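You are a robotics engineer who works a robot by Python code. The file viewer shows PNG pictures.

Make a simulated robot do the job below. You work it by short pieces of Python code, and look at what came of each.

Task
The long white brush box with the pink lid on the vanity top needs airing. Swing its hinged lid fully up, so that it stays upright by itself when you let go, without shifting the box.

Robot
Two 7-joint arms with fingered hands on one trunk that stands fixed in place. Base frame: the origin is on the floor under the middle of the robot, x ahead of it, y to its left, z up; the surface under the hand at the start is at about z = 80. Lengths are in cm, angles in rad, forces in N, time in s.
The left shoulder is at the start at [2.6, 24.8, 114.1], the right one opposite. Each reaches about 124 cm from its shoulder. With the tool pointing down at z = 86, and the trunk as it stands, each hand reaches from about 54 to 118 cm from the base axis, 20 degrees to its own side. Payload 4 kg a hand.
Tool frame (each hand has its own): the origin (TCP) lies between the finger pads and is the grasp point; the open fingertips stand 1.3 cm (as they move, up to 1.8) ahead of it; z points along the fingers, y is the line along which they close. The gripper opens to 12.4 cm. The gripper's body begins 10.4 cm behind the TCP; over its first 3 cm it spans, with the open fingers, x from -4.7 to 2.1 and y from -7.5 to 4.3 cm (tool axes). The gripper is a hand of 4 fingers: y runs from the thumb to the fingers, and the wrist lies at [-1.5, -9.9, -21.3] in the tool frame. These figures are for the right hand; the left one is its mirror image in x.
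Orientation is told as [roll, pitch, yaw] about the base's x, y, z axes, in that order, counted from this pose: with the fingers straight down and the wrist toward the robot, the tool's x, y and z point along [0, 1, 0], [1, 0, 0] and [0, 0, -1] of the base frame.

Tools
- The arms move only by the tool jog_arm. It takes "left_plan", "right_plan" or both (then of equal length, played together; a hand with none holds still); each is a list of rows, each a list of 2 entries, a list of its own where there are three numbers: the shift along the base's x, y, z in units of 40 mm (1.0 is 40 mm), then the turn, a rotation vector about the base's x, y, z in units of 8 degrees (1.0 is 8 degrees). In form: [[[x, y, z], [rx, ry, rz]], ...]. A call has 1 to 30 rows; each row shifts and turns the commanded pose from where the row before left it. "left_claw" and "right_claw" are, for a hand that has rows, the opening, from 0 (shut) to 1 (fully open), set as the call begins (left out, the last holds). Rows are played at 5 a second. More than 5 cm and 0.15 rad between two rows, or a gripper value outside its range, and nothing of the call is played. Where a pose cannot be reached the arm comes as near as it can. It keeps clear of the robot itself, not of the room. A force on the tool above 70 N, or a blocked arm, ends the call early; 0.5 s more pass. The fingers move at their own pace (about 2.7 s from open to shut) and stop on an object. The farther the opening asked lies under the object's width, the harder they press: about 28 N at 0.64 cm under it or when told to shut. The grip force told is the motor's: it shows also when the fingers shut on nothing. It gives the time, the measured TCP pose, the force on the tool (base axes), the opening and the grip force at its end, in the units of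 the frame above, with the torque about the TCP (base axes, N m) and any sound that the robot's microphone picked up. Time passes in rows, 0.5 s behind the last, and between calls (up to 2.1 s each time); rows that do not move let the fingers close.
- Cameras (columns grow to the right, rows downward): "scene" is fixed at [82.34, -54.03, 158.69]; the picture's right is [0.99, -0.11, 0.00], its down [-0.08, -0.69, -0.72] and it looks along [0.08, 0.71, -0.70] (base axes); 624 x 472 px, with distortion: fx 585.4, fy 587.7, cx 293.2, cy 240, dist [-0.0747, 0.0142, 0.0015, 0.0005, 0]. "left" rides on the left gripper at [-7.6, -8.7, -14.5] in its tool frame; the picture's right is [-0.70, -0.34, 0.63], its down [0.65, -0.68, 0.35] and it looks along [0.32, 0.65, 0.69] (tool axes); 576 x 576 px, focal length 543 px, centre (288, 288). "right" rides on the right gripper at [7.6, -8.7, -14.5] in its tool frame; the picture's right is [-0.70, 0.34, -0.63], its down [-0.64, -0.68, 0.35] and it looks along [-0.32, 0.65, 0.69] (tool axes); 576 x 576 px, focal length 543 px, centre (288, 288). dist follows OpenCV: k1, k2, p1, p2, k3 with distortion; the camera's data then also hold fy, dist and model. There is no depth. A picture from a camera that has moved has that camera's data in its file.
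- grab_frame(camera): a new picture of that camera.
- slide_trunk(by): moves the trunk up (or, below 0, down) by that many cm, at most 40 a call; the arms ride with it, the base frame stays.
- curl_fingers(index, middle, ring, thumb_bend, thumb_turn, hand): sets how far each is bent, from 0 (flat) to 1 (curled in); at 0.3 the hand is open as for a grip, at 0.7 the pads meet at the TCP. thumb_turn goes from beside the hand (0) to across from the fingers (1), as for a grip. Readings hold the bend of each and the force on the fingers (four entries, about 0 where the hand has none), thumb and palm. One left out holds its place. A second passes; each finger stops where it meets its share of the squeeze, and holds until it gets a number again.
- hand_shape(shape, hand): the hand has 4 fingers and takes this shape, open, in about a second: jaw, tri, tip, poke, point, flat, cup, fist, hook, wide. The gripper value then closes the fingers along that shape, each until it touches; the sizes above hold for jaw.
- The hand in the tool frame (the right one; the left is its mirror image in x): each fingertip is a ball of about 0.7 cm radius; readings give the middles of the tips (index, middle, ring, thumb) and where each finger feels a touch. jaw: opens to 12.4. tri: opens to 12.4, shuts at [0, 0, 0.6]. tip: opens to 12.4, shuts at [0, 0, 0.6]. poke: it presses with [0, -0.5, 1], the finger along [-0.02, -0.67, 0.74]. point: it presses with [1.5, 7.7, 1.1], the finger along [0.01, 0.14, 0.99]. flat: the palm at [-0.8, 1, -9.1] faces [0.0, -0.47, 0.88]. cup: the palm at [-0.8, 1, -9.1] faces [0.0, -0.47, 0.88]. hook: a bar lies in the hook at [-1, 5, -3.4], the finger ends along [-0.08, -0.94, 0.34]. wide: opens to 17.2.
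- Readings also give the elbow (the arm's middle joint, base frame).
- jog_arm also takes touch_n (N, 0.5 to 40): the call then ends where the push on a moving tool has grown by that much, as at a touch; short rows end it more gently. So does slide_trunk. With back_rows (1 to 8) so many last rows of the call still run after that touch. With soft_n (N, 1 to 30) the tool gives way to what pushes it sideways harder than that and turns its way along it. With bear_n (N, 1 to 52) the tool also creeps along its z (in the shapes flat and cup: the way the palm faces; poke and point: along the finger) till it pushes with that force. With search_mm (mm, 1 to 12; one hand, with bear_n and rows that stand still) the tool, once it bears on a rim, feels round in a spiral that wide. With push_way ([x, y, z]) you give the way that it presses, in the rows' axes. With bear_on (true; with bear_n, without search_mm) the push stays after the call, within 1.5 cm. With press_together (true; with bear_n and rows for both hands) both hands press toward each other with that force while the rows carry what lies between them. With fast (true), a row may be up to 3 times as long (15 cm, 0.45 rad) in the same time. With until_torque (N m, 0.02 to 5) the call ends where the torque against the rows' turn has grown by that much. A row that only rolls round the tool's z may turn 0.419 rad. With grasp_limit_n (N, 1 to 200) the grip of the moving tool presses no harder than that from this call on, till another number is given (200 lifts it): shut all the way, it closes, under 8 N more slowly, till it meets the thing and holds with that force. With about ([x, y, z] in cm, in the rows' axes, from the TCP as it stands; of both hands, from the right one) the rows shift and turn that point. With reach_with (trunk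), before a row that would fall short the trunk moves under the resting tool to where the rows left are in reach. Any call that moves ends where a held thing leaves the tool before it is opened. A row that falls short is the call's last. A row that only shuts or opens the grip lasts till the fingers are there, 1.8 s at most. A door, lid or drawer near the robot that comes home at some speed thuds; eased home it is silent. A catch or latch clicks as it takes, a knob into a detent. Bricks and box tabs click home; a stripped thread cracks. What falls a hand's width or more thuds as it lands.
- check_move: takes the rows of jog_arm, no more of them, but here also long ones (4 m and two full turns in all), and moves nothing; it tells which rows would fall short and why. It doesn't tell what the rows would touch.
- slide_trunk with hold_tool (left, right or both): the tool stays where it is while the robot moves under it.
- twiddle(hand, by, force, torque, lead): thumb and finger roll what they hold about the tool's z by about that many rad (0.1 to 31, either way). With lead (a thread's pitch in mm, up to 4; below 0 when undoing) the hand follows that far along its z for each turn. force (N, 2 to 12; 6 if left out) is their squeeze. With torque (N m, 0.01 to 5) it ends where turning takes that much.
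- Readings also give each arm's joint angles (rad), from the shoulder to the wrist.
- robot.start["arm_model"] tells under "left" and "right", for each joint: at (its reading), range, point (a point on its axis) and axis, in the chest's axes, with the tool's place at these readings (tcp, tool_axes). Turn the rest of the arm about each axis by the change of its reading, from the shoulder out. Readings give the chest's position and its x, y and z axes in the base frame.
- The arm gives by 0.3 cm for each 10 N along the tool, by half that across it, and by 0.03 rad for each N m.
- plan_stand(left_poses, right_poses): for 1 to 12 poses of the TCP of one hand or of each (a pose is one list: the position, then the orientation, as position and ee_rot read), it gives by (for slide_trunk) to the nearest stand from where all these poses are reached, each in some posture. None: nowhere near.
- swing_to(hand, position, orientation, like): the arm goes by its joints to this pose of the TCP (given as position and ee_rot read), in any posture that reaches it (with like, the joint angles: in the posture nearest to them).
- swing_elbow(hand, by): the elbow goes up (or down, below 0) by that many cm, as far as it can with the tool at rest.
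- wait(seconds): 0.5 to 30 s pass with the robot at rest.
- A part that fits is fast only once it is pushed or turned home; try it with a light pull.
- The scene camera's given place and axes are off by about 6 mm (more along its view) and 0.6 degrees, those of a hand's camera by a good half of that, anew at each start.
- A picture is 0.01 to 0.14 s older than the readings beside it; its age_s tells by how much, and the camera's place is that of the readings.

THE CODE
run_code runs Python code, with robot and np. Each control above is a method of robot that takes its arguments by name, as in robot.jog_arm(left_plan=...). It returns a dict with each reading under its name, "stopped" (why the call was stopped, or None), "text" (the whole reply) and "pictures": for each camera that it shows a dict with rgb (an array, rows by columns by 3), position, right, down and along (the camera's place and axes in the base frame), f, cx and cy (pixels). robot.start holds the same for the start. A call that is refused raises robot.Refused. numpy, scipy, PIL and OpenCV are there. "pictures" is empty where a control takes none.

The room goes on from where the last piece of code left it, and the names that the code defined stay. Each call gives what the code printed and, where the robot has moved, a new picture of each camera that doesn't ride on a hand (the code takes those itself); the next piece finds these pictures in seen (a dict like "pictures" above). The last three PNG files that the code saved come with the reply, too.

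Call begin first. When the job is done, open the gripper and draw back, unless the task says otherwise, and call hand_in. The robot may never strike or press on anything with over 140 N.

Request:
begin()

```text
The code runs in /workdir/runs/start0.
clock: 0.0
left_position: [81.35, 34.42, 111.47]
left_ee_rot: [0.001, 0.002, 0.001]
left_contact_force: [0.7, -0.2, 0.4]
left_torque: [-0.01, 0.02, -0.03]
left_finger_gap: 12.37
left_gripper_force: 0.1
left_shape: jaw
left_bend: [0.3, 0.3, 0.3, 0.3, 0.98]
left_finger forces: [0.0, 0.0, 0.0, 0.1, 0.0, 0.1]
left_fingertips: [[-0.78, 6.94, 0.48], [0.83, 6.91, 0.53], [2.64, 6.99, -0.03], [0.0, -6.92, 0.2]]
left_joint angles: [1.299, 0.754, -0.644, 1.698, 0.92, -1.737, 0.557]
left_elbow: [40.85, 58.81, 103.22]
right_position: [81.78, -29.62, 111.79]
right_ee_rot: [0.0, 0.002, 0.001]
right_contact_force: [-0.2, 0.2, -0.3]
right_torque: [-0.02, -0.03, -0.01]
right_finger_gap: 12.36
right_gripper_force: 0.0
right_shape: jaw
right_bend: [0.3, 0.3, 0.3, 0.3, 0.98]
right_finger forces: [0.0, 0.1, 0.1, 0.0, 0.0, 0.0]
right_fingertips: [[0.85, 6.98, 0.51], [-0.97, 6.89, 0.47], [-2.61, 7.08, -0.04], [0.05, -6.94, 0.08]]
right_joint angles: [1.482, 0.796, -0.932, 1.696, -2.103, 1.625, -2.436]
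right_elbow: [40.78, -60.15, 110.05]
trunk travel left (down, up): [-30.0, 17.8]
chest position: [-0.8, -0.07, 114.2]
chest axes: [[0.9966, -0.0002, -0.0829], [0.0002, 1.0, -0.0001], [0.0829, 0.0001, 0.9966]]
at 0 s; pictures: scene
```

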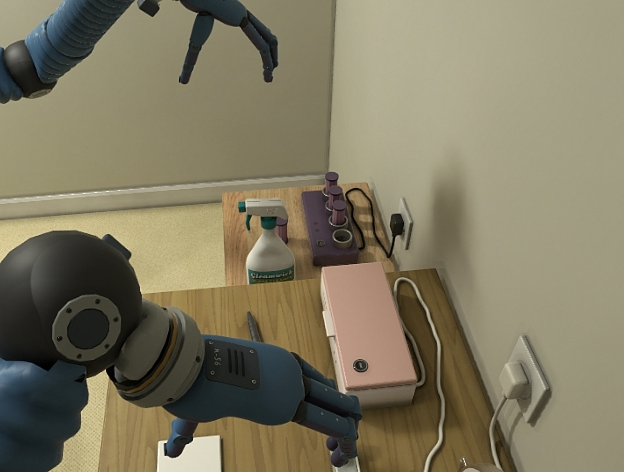

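```python
from PIL import Image
import cv2
def save(p,name,scale=1):
    im=Image.fromarray(p['rgb'])
    if scale!=1: im=im.resize((int(im.width*scale),int(im.height*scale)),Image.LANCZOS)
    im.save(name)
P={}
for c in ['scene','left','right']:
    r=robot.grab_frame(camera=c)
    P[c]=r['pictures'][c]
    print(c,{k:v for k,v in P[c].items() if k!='rgb'})
    save(P[c],c+'.png',2 if c=='scene' else 1.5)
print(robot.start.keys())
print(robot.start['arm_model'])
```

```text
scene {'position': array([ 82.34, -54.03, 158.69]), 'right': array([ 0.9935, -0.1137,  0.    ]), 'down': array([-0.0793, -0.6928, -0.7167]), 'along': array([ 0.0815,  0.7121, -0.6973]), 'f': 585.4, 'cx': 293.2, 'cy': 240.0, 'fy': 587.7, 'dist': array([-0.0747,  0.0142,  0.0015,  0.0005,  0.    ]), 'model': 'radial', 'age_s': 0.037}
left {'position': array([ 72.76,  26.88, 125.95]), 'right': array([-0.3377, -0.6965, -0.6331]), 'down': array([-0.6827,  0.6444, -0.3447]), 'along': array([ 0.6479,  0.3158, -0.6931]), 'f': 543.3, 'cx': 288.0, 'cy': 288.0, 'age_s': 0.048}
right {'position': array([ 73.16, -22.12, 126.38]), 'right': array([ 0.3367, -0.6969,  0.6333]), 'down': array([-0.6834, -0.6436, -0.3449]), 'along': array([ 0.6478, -0.3166, -0.6928]), 'f': 543.3, 'cx': 288.0, 'cy': 288.0, 'age_s': 0.038}
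dict_keys(['stopped', 'text', 'clock', 'left_position', 'left_ee_rot', 'left_contact_force', 'left_torque', 'left_finger_gap', 'left_gripper_force', 'left_shape', 'left_bend', 'left_finger forces', 'left_fingertips', 'left_joint angles', 'left_elbow', 'right_position', 'right_ee_rot', 'right_contact_force', 'right_torque', 'right_finger_gap', 'right_gripper_force', 'right_shape', 'right_bend', 'right_finger forces', 'right_fingertips', 'right_joint angles', 'right_elbow', 'trunk travel left (down, up)', 'chest position', 'chest axes', 'pictures', 'arm_model'])
{'left': {'at': [1.29922, 0.75346, -0.64472, 1.6989, 0.92031, -1.7359, 0.55746], 'range': [[-1.15192, 2.96706], [-0.40143, 2.56563], [-2.56563, 2.56563], [0.03491, 2.51327], [-2.86234, 2.86234], [-2.00713, 2.00713], [-3.00197, 3.00197]], 'point': [[3.33, 16.27, 0.17], [3.33, 24.8, 0.17], [14.31, 35.47, -2.82], [42.14, 58.77, -7.37], [52.84, 53.03, 2.73], [69.54, 35.99, 25.0], [73.22, 35.99, 20.91]], 'axis': [[0.0, -1.0, -0.0001], [0.2626, -0.0001, 0.9649], [-0.7037, -0.6842, 0.1915], [0.3698, -0.5829, -0.7235], [-0.5118, 0.5221, -0.6823], [-0.3931, -0.8485, -0.3544], [-0.6694, -0.0001, 0.7429]], 'slides': [False, False, False, False, False, False, False], 'tcp': [81.28, 34.49, 4.62], 'tool_axes': [[0.0002, 1.0, 0.0003], [0.9962, -0.0002, 0.0876], [0.0876, 0.0003, -0.9962]]}, 'right': {'at': [1.48109, 0.79604, -0.93131, 1.69698, -2.10382, 1.62543, -2.43683], 'range': [[-1.15192, 2.96706], [-0.40143, 2.56563], [-2.56563, 2.56563], [0.03491, 2.51327], [-2.86234, 2.86234], [-2.00713, 2.00713], [-3.00197, 3.00197]], 'point': [[3.33, -16.28, 0.16], [3.33, -24.82, 0.16], [14.2, -35.96, -0.75], [41.85, -59.92, -0.89], [52.78, -52.32, 7.59], [70.04, -31.21, 25.53], [73.72, -31.21, 21.45]], 'axis': [[0.0, -1.0, -0.0001], [-0.0838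, 0.0001, -0.9965], [0.6971, -0.7146, -0.0587], [-0.3577, -0.4175, 0.8353], [0.5288, 0.6467, 0.5497], [-0.4812, 0.7619, -0.4336], [0.6693, -0.0001, -0.743]], 'slides': [False, False, False, False, False, False, False], 'tcp': [81.77, -29.72, 5.16], 'tool_axes': [[0.0002, 1.0, 0.0], [0.9962, -0.0002, 0.0874], [0.0874, 0.0, -0.9962]]}}
at 0 s; pictures: scene.png, left.png, right.png
```

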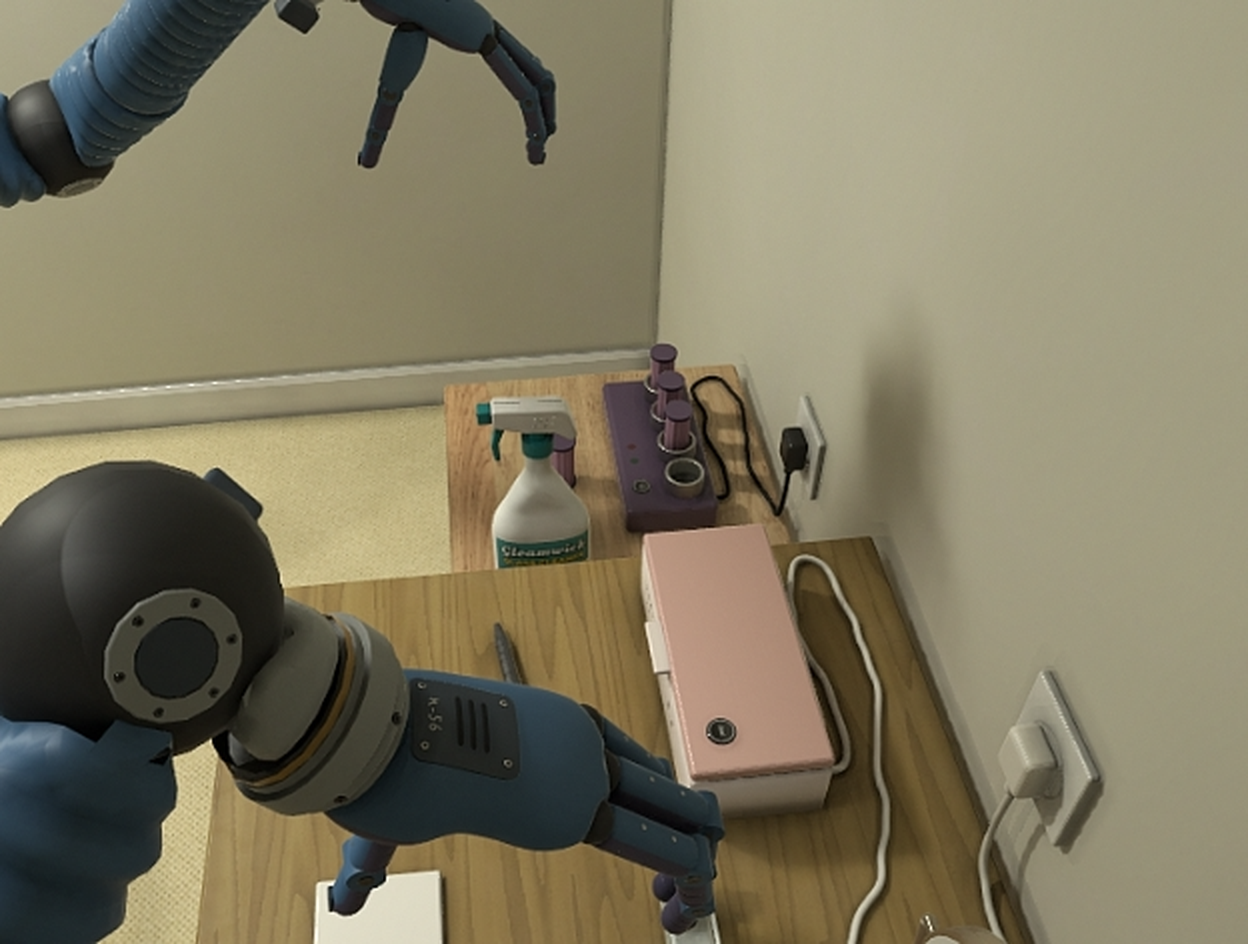

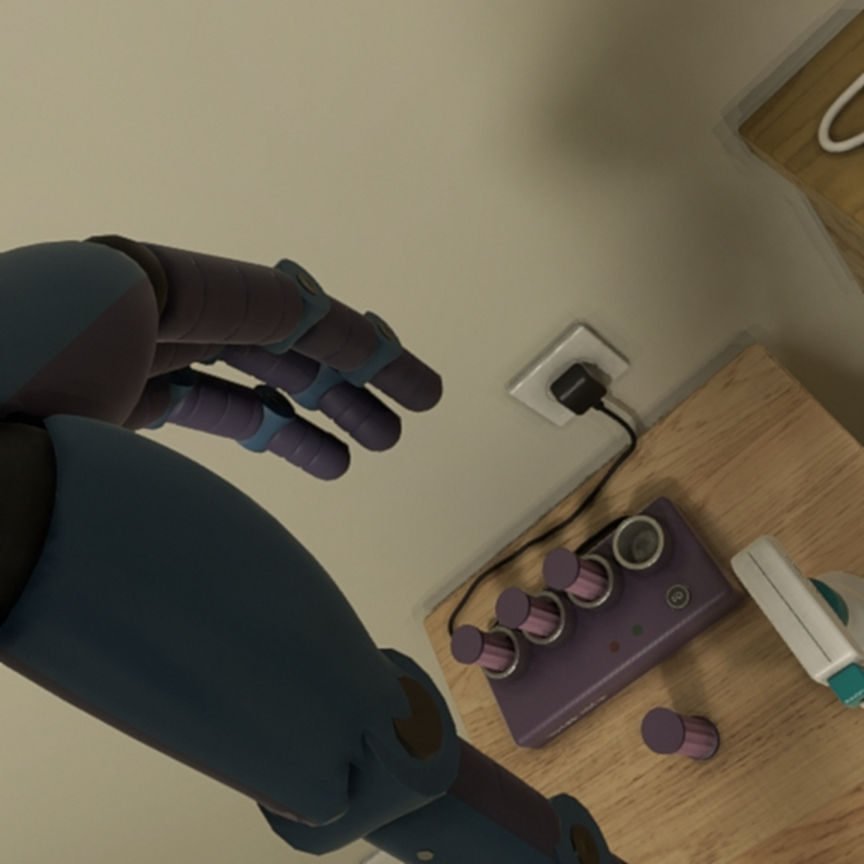

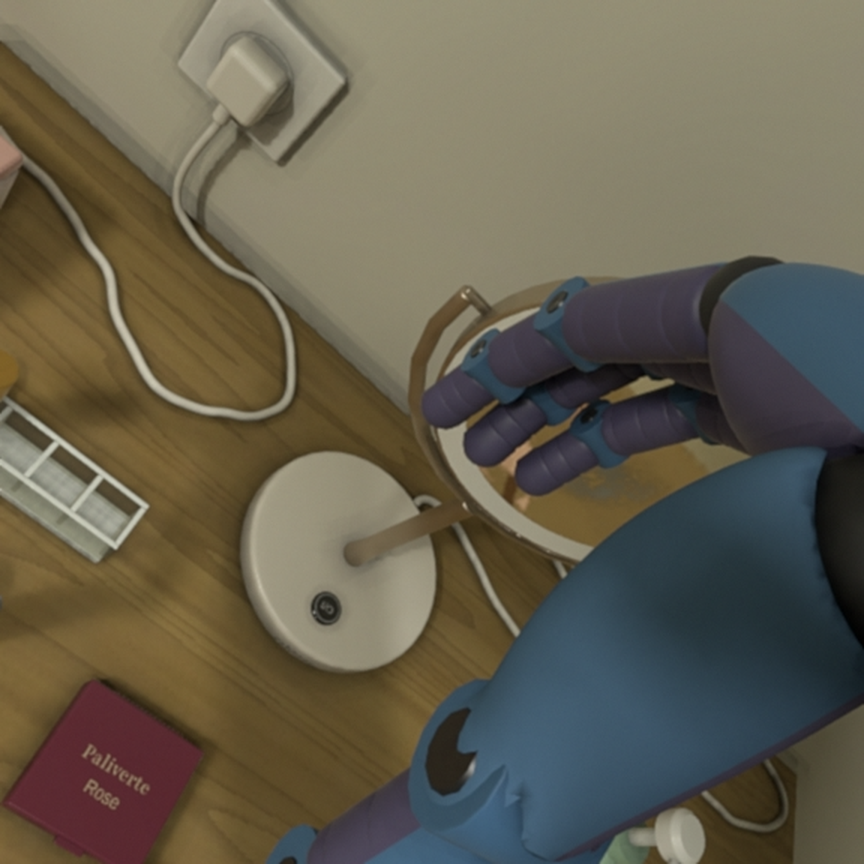

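```python
def ray(p,u,v):
    if 'dist' in p and p['dist'] is not None:
        K=np.array([[p['f'],0,p['cx']],[0,p.get('fy',p['f']),p['cy']],[0,0,1]])
        x,y=cv2.undistortPoints(np.array([[[u,v]]],float),K,np.array(p['dist'],float))[0,0]
    else:
        x=(u-p['cx'])/p['f']; y=(v-p['cy'])/p['f']
    d=np.array(p['right'])*x+np.array(p['down'])*y+np.array(p['along'])
    return np.array(p['position'],float),d/np.linalg.norm(d)
def onz(p,u,v,z):
    o,d=ray(p,u,v); return o+d*(z-o[2])/d[2]
def proj(p,X):
    X=np.atleast_2d(np.array(X,float))-p['position']
    c=np.stack([X@p['right'],X@p['down'],X@p['along']],1)
    K=np.array([[p['f'],0,p['cx']],[0,p.get('fy',p['f']),p['cy']],[0,0,1]])
    dist=np.array(p['dist'],float) if 'dist' in p else np.zeros(5)
    return cv2.projectPoints(c,np.zeros(3),np.zeros(3),K,dist)[0][:,0]
def tri(obs):
    A=np.zeros((3,3));b=np.zeros(3);rs=[]
    for p,u,v in obs:
        o,d=ray(p,u,v);M=np.eye(3)-np.outer(d,d);A+=M;b+=M@o;rs.append((o,M))
    X=np.linalg.solve(A,b)
    return X,[round(float(np.linalg.norm(M@(X-o))),2) for o,M in rs]
def crop(p,box,scale,name):
    im=Image.fromarray(p['rgb']).crop(box)
    im=im.resize((int(im.width*scale),int(im.height*scale)),Image.BICUBIC); im.save(name)
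np.set_printoptions(precision=2,suppress=True)
s=P['scene']
for n,(u,v) in dict(fl=(322,267),bl=(381,262),br=(416,380),fr=(347,388),tab1=(323,312),tab2=(328,336)).items():
    print(n,[onz(s,u,v,z) for z in (86,88,90)])
print('base',onz(s,412,403,80),onz(s,360,407,80))
print('table',onz(s,436,268,80),onz(s,142,294,80),onz(s,100,465,80))
crop(s,(290,240,450,420),6,'c.png')
```

```text
fl [array([94.96, 13.13, 86.  ]), array([94.61, 11.28, 88.  ]), array([94.26,  9.43, 90.  ])]
bl [array([105.2 ,  13.13,  86.  ]), array([104.57,  11.28,  88.  ]), array([103.94,   9.44,  90.  ])]
br [array([105.11, -10.36,  86.  ]), array([104.48, -11.56,  88.  ]), array([103.86, -12.76,  90.  ])]
fr [array([ 95.01, -10.47,  86.  ]), array([ 94.66, -11.67,  88.  ]), array([ 94.31, -12.87,  90.  ])]
tab1 [array([93.67,  3.5 , 86.  ]), array([93.36,  1.91, 88.  ]), array([93.05,  0.33, 90.  ])]
tab2 [array([93.73, -1.2 , 86.  ]), array([93.42, -2.65, 88.  ]), array([93.11, -4.11, 90.  ])]
base [105.35 -10.6   80.  ] [ 97.42 -10.32  80.  ]
table [116.88  16.02  80.  ] [63.38 15.82 80.  ] [ 59.5 -15.3  80. ]
at 0 s; pictures: c.png
```

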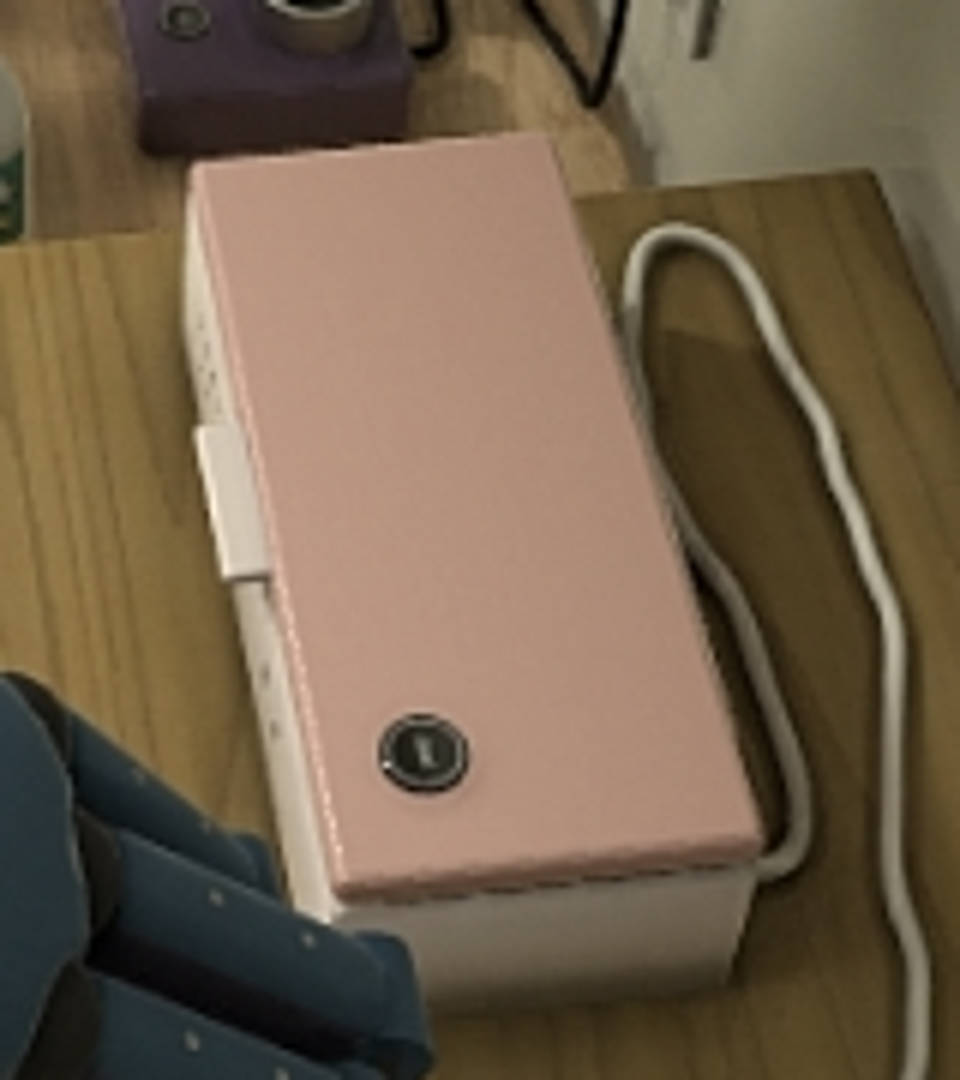

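```python
from scipy.spatial.transform import Rotation as Rot
R0=np.array([[0,1,0],[1,0,0],[0,0,-1.]]).T
def Rm(rpy): return Rot.from_euler('xyz',rpy).as_matrix()@R0
last=robot.start
def pose(h,r=None):
    r=r or last
    return np.array(r[h+'_position'],float),Rm(r[h+'_ee_rot'])
def rows_to(h,pos,rpy=None,step=2.5,astep=0.1,n=None):
    p,R=pose(h)
    d=np.array(pos,float)-p
    rv=np.zeros(3) if rpy is None else Rot.from_matrix(Rm(rpy)@R.T).as_rotvec()
    n=n or max(1,int(np.ceil(max(np.linalg.norm(d)/step,np.linalg.norm(rv)/astep))))
    return [[(d/n/4).tolist(),(rv/n/np.radians(8)).tolist()] for _ in range(n)]
def show(r,h):
    print('t',r['clock'],'stopped',r['stopped'],'|',h,r[h+'_position'],r[h+'_ee_rot'],'F',r[h+'_contact_force'],'T',r[h+'_torque'],'ff',r[h+'_finger forces'],'elbow',r[h+'_elbow'])
    for l in r['text'].split('\n'):
        if 'sound' in l.lower() or 'heard' in l.lower(): print(l)
def go(h,pos,rpy=None,step=2.5,astep=0.1,n=None,**kw):
    global last
    rows=rows_to(h,pos,rpy,step,astep,n)
    for i in range(0,len(rows),30):
        last=robot.jog_arm(**{h+'_plan':rows[i:i+30]},**kw)
        show(last,h)
        if last['stopped']: break
    return last
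def grab(c,name=None,scale=1.5):
    p=robot.grab_frame(camera=c)['pictures'][c]
    if name: save(p,name,scale)
    return p
print(robot.check_move(right_plan=rows_to('right',[70,-18,112],[0,0,0.5]))['text'])
go('right',[70,-18,112],[0,0,0.5])
A=grab('right','right.png')
```

```text
every row is in reach
right fingertips at the last pose, as now bent (base frame): [[75.6, -14.1, 111.8], [76.4, -15.6, 111.8], [77.3, -17.0, 112.3], [63.9, -21.4, 112.1]]
t 2.5 stopped None | right [69.93, -18.28, 112.19] [-0.001, -0.006, 0.497] F [-0.3, 0.1, -0.1] T [-0.03, -0.06, -0.02] ff [0.1, 0.1, 0.0, 0.1, 0.1, 0.0] elbow [40.52, -59.95, 108.86]
at 2 s; pictures: scene, right.png
```

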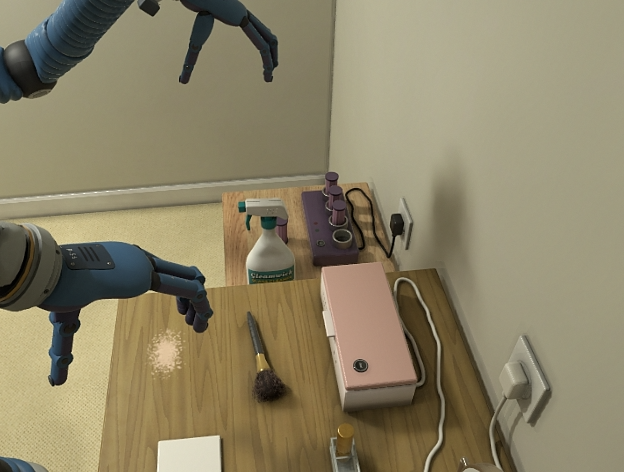

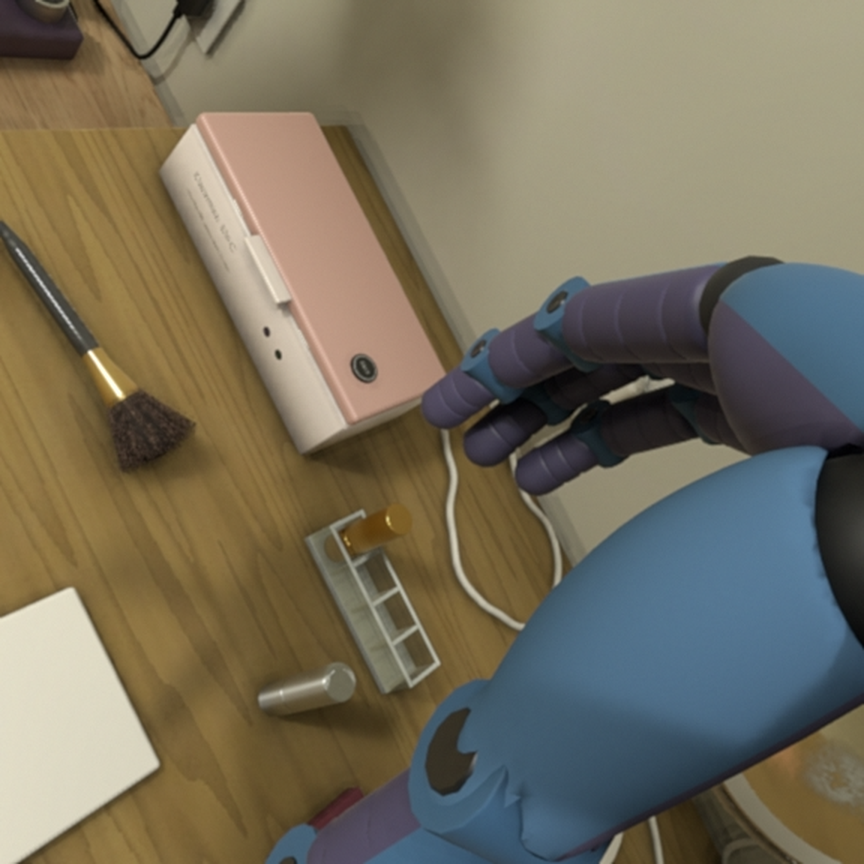

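```python
S0=seen['scene']
crop(A,(90,60,310,320),4,'a.png')
crop(S0,(290,240,450,420),6,'c.png')
print({k:v for k,v in A.items() if k!='rgb'})
```

```text
{'position': array([ 58.64, -15.94, 126.56]), 'right': array([ 0.62, -0.45,  0.64]), 'down': array([-0.29, -0.89, -0.35]), 'along': array([ 0.73,  0.03, -0.69]), 'f': 543.3, 'cx': 288.0, 'cy': 288.0, 'age_s': 0.029}
at 2 s; pictures: a.png, c.png
```

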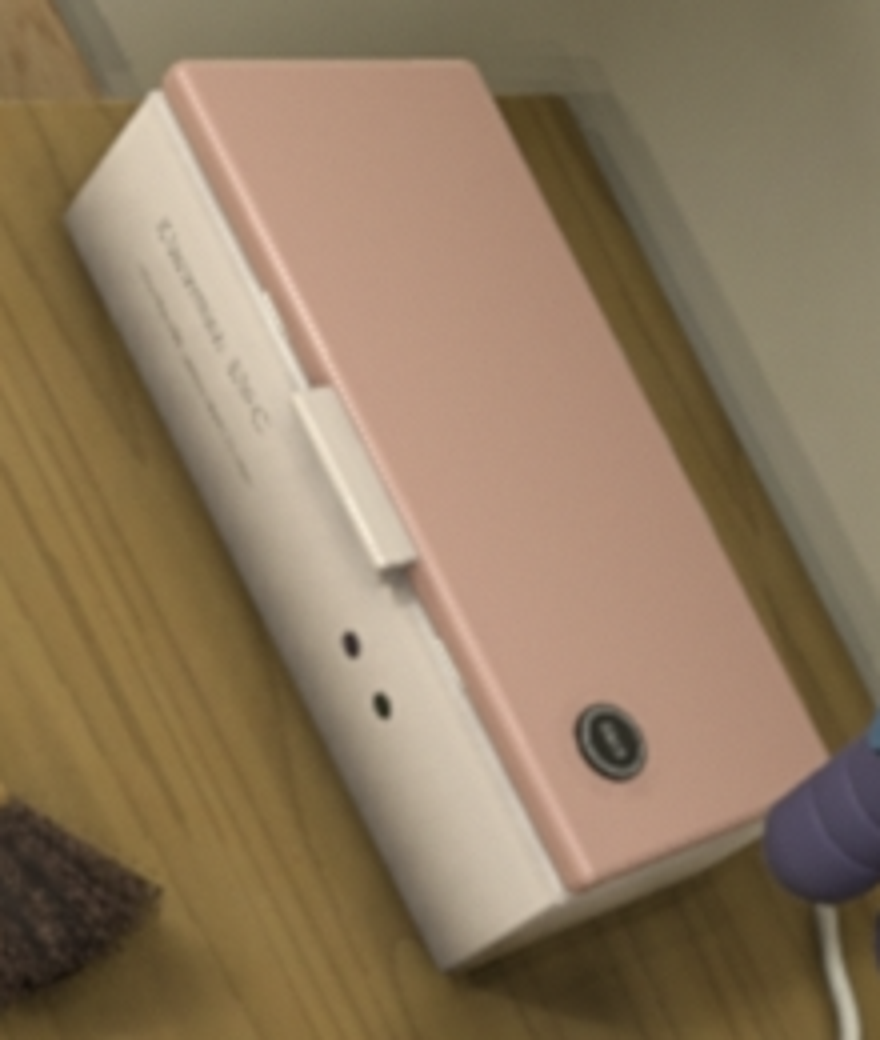

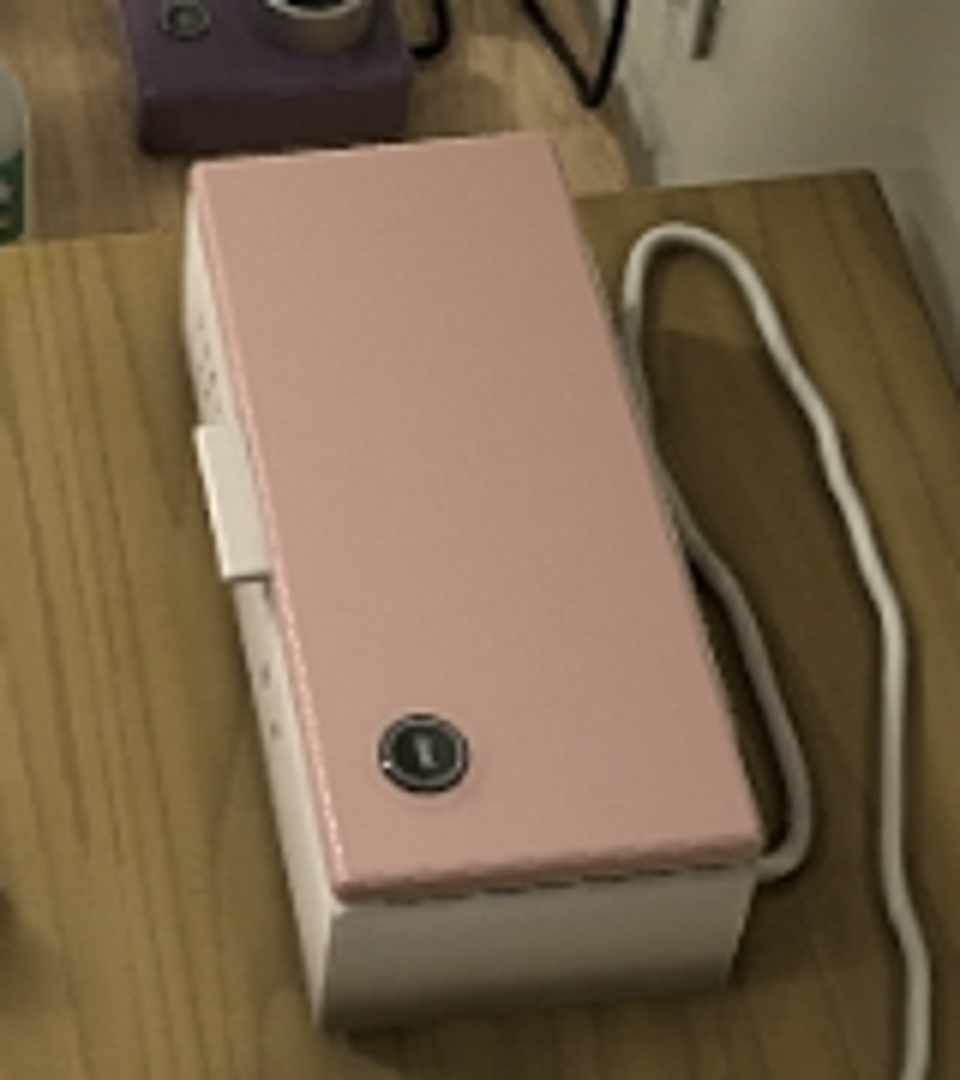

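```python
fa=lambda u,v:(A,90+u/4-.5,60+v/4-.5)
fs=lambda u,v:(S0,290+u/6-.5,240+v/6-.5)
pts=dict(button=((611,741),(423,752)),lidFL=((180,62),(197,163)),lidBL=((470,61),(545,131)),lidFR=((583,880),(342,885)),
 tabFL=((297,394),(197,428)),tabFR=((382,567),(226,574)),tabBR=((416,558),(270,570)),tabBL=((330,387),(237,425)),baseFR=((447,970),(318,1027)),bodyFRtop=((562,895),(333,910)),led1=((351,644),(265,676)),led2=((382,705),(275,729)))
for k,(a,b) in pts.items(): print(k,*tri([fa(*a),fs(*b)]))
last=robot.hand_shape(shape='flat',hand='right'); print(last['text'])
B=grab('right','right.png'); grab('scene','scene.png',2)
```

```text
button [97.24 -7.87 87.22] [0.19, 0.19]
lidFL [94.8  12.09 86.9 ] [0.2, 0.2]
lidBL [104.73  12.12  86.92] [0.25, 0.25]
lidFR [ 94.77 -10.85  86.62] [0.17, 0.17]
tabFL [93.4   2.88 86.81] [0.18, 0.18]
tabFR [93.41 -1.85 86.78] [0.22, 0.22]
tabBR [94.54 -1.82 86.75] [0.21, 0.21]
tabBL [94.47  2.92 86.77] [0.15, 0.15]
baseFR [ 94.55 -10.99  80.42] [0.15, 0.15]
bodyFRtop [ 94.61 -10.94  85.8 ] [0.12, 0.12]
led1 [94.5  -2.41 83.05] [0.19, 0.19]
led2 [94.43 -4.19 83.19] [0.25, 0.25]
clock: 3.4
left_position: [81.32, 34.59, 111.36]
left_ee_rot: [0.001, 0.002, 0.001]
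left_contact_force: [0.6, 0.1, -0.4]
left_torque: [-0.02, -0.01, 0.0]
left_finger_gap: 12.37
left_gripper_force: 0.2
left_shape: jaw
left_bend: [0.3, 0.3, 0.3, 0.3, 0.98]
left_finger forces: [0.1, 0.1, 0.1, 0.0, 0.0, 0.1]
left_fingertips: [[-0.78, 6.94, 0.48], [0.83, 6.91, 0.53], [2.64, 6.99, -0.03], [0.0, -6.92, 0.2]]
left_joint angles: [1.3, 0.752, -0.646, 1.696, 0.92, -1.737, 0.557]
left_elbow: [40.81, 58.5, 103.45]
right_position: [69.96, -18.27, 112.18]
right_ee_rot: [-0.001, -0.006, 0.497]
right_contact_force: [0.5, 0.5, 0.6]
right_torque: [0.0, -0.02, -0.01]
right_finger_gap: 11.62
right_gripper_force: 0.0
right_shape: flat
right_bend: [0.03, 0.02, 0.03, 0.96, 0.05]
right_finger forces: [0.1, 0.1, 0.0, 0.1, 0.1, 0.1]
right_fingertips: [[1.2, 11.51, -2.18], [-1.11, 12.73, -1.49], [-3.4, 11.59, -2.06], [5.64, 7.27, -5.16]]
right_joint angles: [1.445, 0.794, -0.887, 1.962, -1.873, 1.571, -2.608]
right_elbow: [40.85, -59.98, 108.7]
trunk travel left (down, up): [-30.0, 17.8]
chest position: [-0.83, -0.04, 114.2]
chest axes: [[0.9966, 0.0, -0.0827], [0.0, 1.0, -0.0004], [0.0827, 0.0004, 0.9966]]
at 3 s; pictures: scene, right.png, scene.png
```

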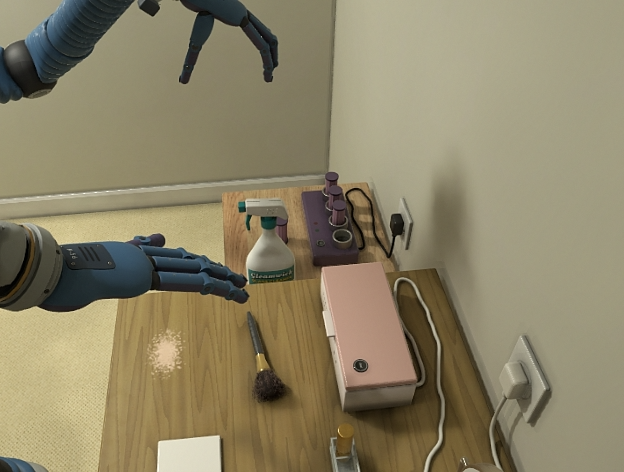

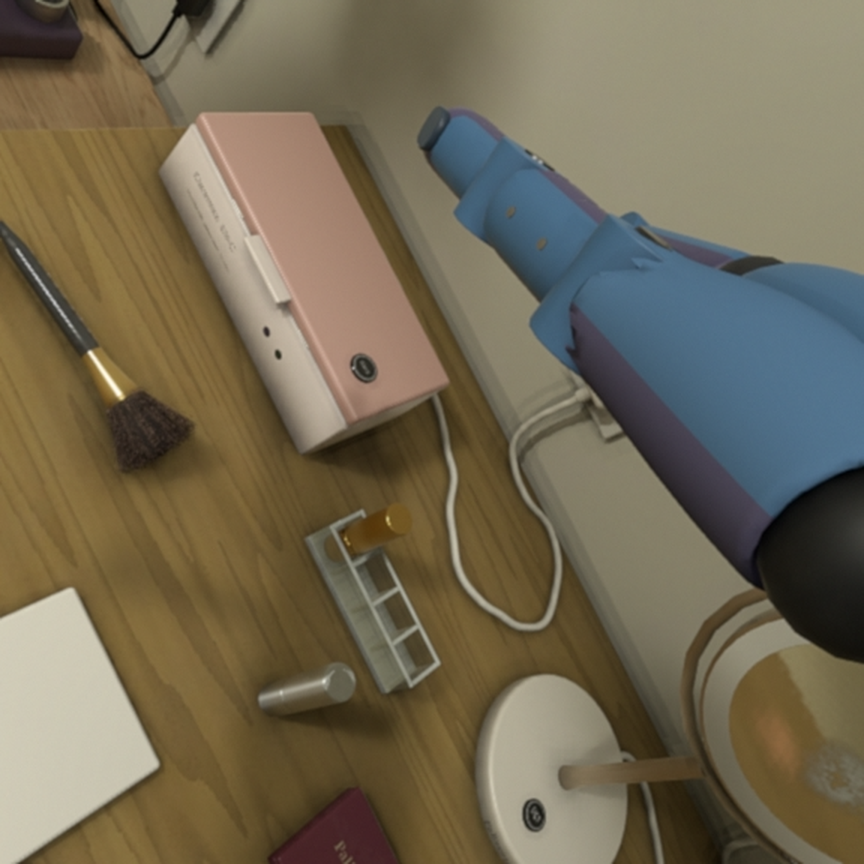

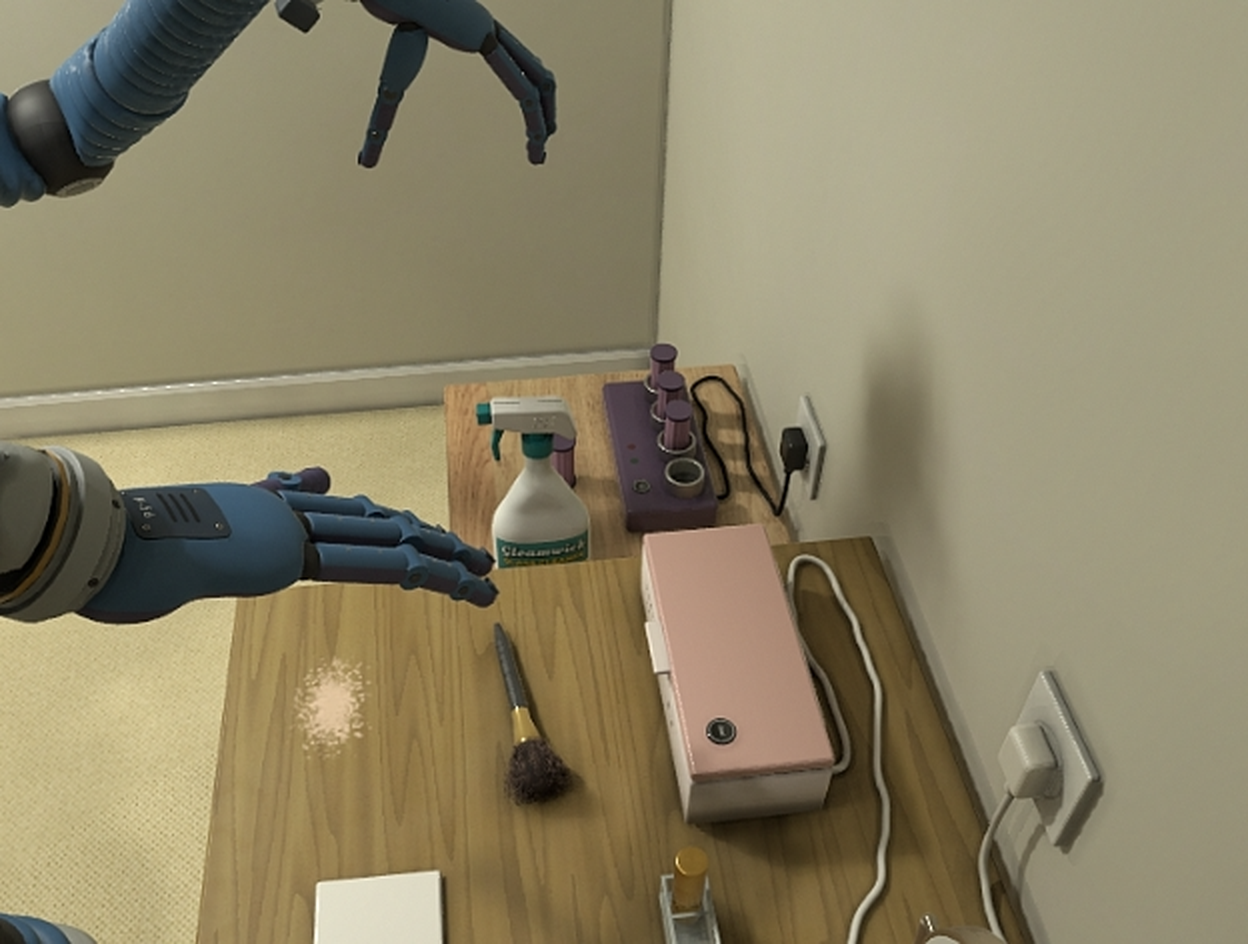

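```python
print('spray nozzle',tri([(S0,242,206),(P['left'],850/1.5,688/1.5)]))
print('spray back',tri([(S0,284,202),(P['left'],752/1.5,550/1.5)]))
print('brush ferrule',tri([(S0,262,362),(A,108/1.5,373/1.5)]),'head',tri([(S0,269,385),(A,148/1.5,430/1.5)]))
print('gold lipstick top',tri([(S0,345,430),(A,399/1.5,519/1.5)]))
TIP=np.array(last['right_fingertips'][1])
RPY=[0,-0.30,0.0]
def tcp_for(tip,rpy=None): return np.array(tip,float)-Rm(rpy or RPY)@TIP
def tipnow(r=None):
    r=r or last
    p,R=pose('right',r); return np.array([p+R@np.array(t) for t in r['right_fingertips']])
for tip in ([86,0.5,100],[90,0.5,85],[94,0.5,85],[107,0.5,95]):
    print(tcp_for(tip),robot.check_move(right_plan=rows_to('right',tcp_for(tip),RPY))['text'])
print(robot.check_move(left_plan=rows_to('left',[88,28,106],[0,0,-1.2]))['text'])
```

```text
spray nozzle (array([82.34, 32.85, 83.99]), [0.11, 0.11])
spray back (array([90.36, 32.61, 84.29]), [0.1, 0.1])
brush ferrule (array([83.29, -2.04, 81.65]), [0.25, 0.25]) head (array([84.04, -6.14, 81.53]), [0.21, 0.21])
gold lipstick top (array([ 93.19, -18.  ,  88.03]), [0.16, 0.16])
[74.28  1.61 94.81] every row is in reach
right fingertips at the last pose, as now bent (base frame): [[84.6, 3.0, 100.3], [85.9, 0.7, 100.2], [84.7, -1.5, 100.3], [79.8, 7.3, 102.0]]
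[78.28  1.61 79.81] every row is in reach
right fingertips at the last pose, as now bent (base frame): [[88.6, 3.0, 85.4], [89.9, 0.7, 85.3], [88.8, -1.5, 85.3], [83.8, 7.2, 87.1]]
[82.28  1.61 79.81] every row is in reach
right fingertips at the last pose, as now bent (base frame): [[92.6, 3.0, 85.4], [93.9, 0.7, 85.3], [92.8, -1.5, 85.3], [87.8, 7.2, 87.1]]
[95.28  1.61 89.81] every row is in reach
right fingertips at the last pose, as now bent (base frame): [[105.6, 3.0, 95.3], [106.9, 0.7, 95.2], [105.7, -1.5, 95.3], [100.8, 7.2, 97.0]]
every row is in reach
left fingertips at the last pose, as now bent (base frame): [[89.6, 21.1, 105.7], [91.1, 21.8, 105.7], [92.8, 22.3, 106.2], [85.3, 34.3, 106.1]]
at 3 s; pictures: scene
```

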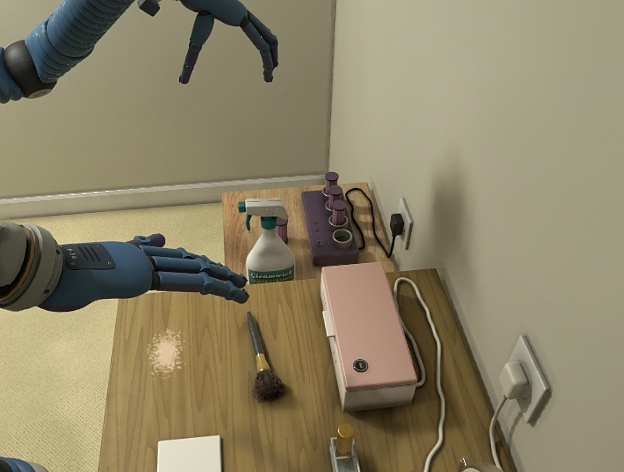

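```python
go('left',[88,28,104],[0,0,-1.2])
go('right',tcp_for([87,0.5,96]),RPY)
print(tipnow())
L=grab('left','left.png'); B=grab('right','right.png')
```

```text
t 7.2 stopped None | left [87.92, 27.75, 104.08] [-0.001, -0.001, -1.201] F [-0.3, 0.1, 0.1] T [0.01, 0.01, 0.01] ff [0.1, 0.0, 0.0, 0.0, 0.1, 0.0] elbow [45.81, 50.79, 101.14]
t 10.0 stopped None | right [75.1, 1.72, 91.11] [0.0, -0.297, 0.002] F [-0.1, -0.4, -0.3] T [0.01, -0.01, 0.03] ff [0.1, 0.1, 0.0, 0.1, 0.0, 0.0] elbow [47.61, -44.84, 96.76]
[[85.69  2.95 97.01]
 [86.85  0.66 96.9 ]
 [85.99 -1.58 96.99]
 [81.03  6.37 98.57]]
at 10 s; pictures: scene, left.png, right.png
```

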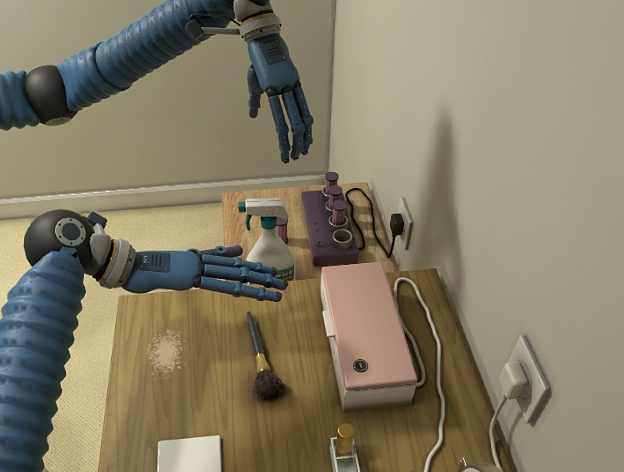

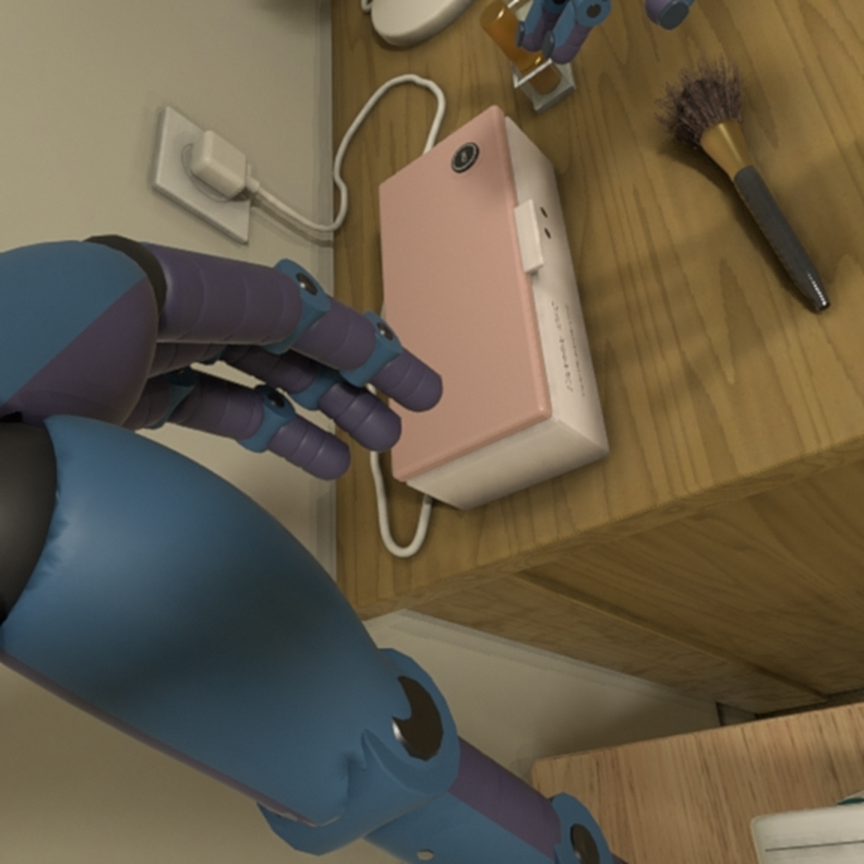

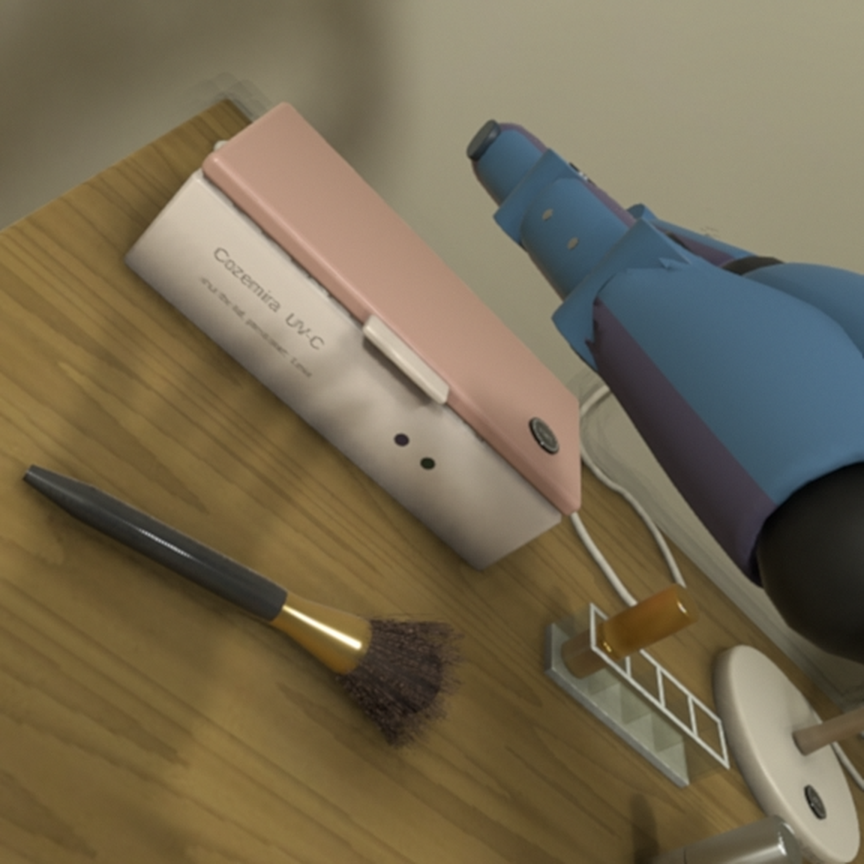

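```python
TIP=np.array(last['right_fingertips'][1]); print(last['right_fingertips'],last['right_bend'])
S1=seen['scene']
def overlay(p,pts,box,scale,name,rad=None):
    im=np.array(Image.fromarray(p['rgb']).crop(box).resize((int((box[2]-box[0])*scale),int((box[3]-box[1])*scale)),Image.BICUBIC))
    if len(pts):
        for X,(u,v) in zip(pts,proj(p,pts)):
            rr=3 if rad is None else int(rad*p['f']/((np.array(X)-p['position'])@p['along'])*scale)
            cv2.circle(im,(int((u+.5-box[0])*scale),int((v+.5-box[1])*scale)),rr,(0,255,0),1)
    Image.fromarray(im).save(name)
known=[[93.4,2.88,86.8],[93.4,-1.85,86.8],[94.5,-1.82,86.75],[94.5,2.92,86.77],[97.24,-7.87,87.22],[94.5,-2.41,83.05],[94.45,-4.19,83.15],[94.55,-11,80.42],[94.6,-10.94,85.8]]
overlay(B,known,(200,180,400,400),5,'b.png')
overlay(L,known,(280,50,420,220),6,'l.png')
overlay(S1,tipnow(),(200,230,360,350),6,'c.png',0.7)
```

```text
[[1.21, 11.85, -2.54], [-1.08, 12.93, -2.1], [-3.32, 12.13, -2.44], [4.64, 7.86, -5.4]] [0.0, 0.0, 0.0, 0.95, 0.0]
at 10 s; pictures: b.png, l.png, c.png
```

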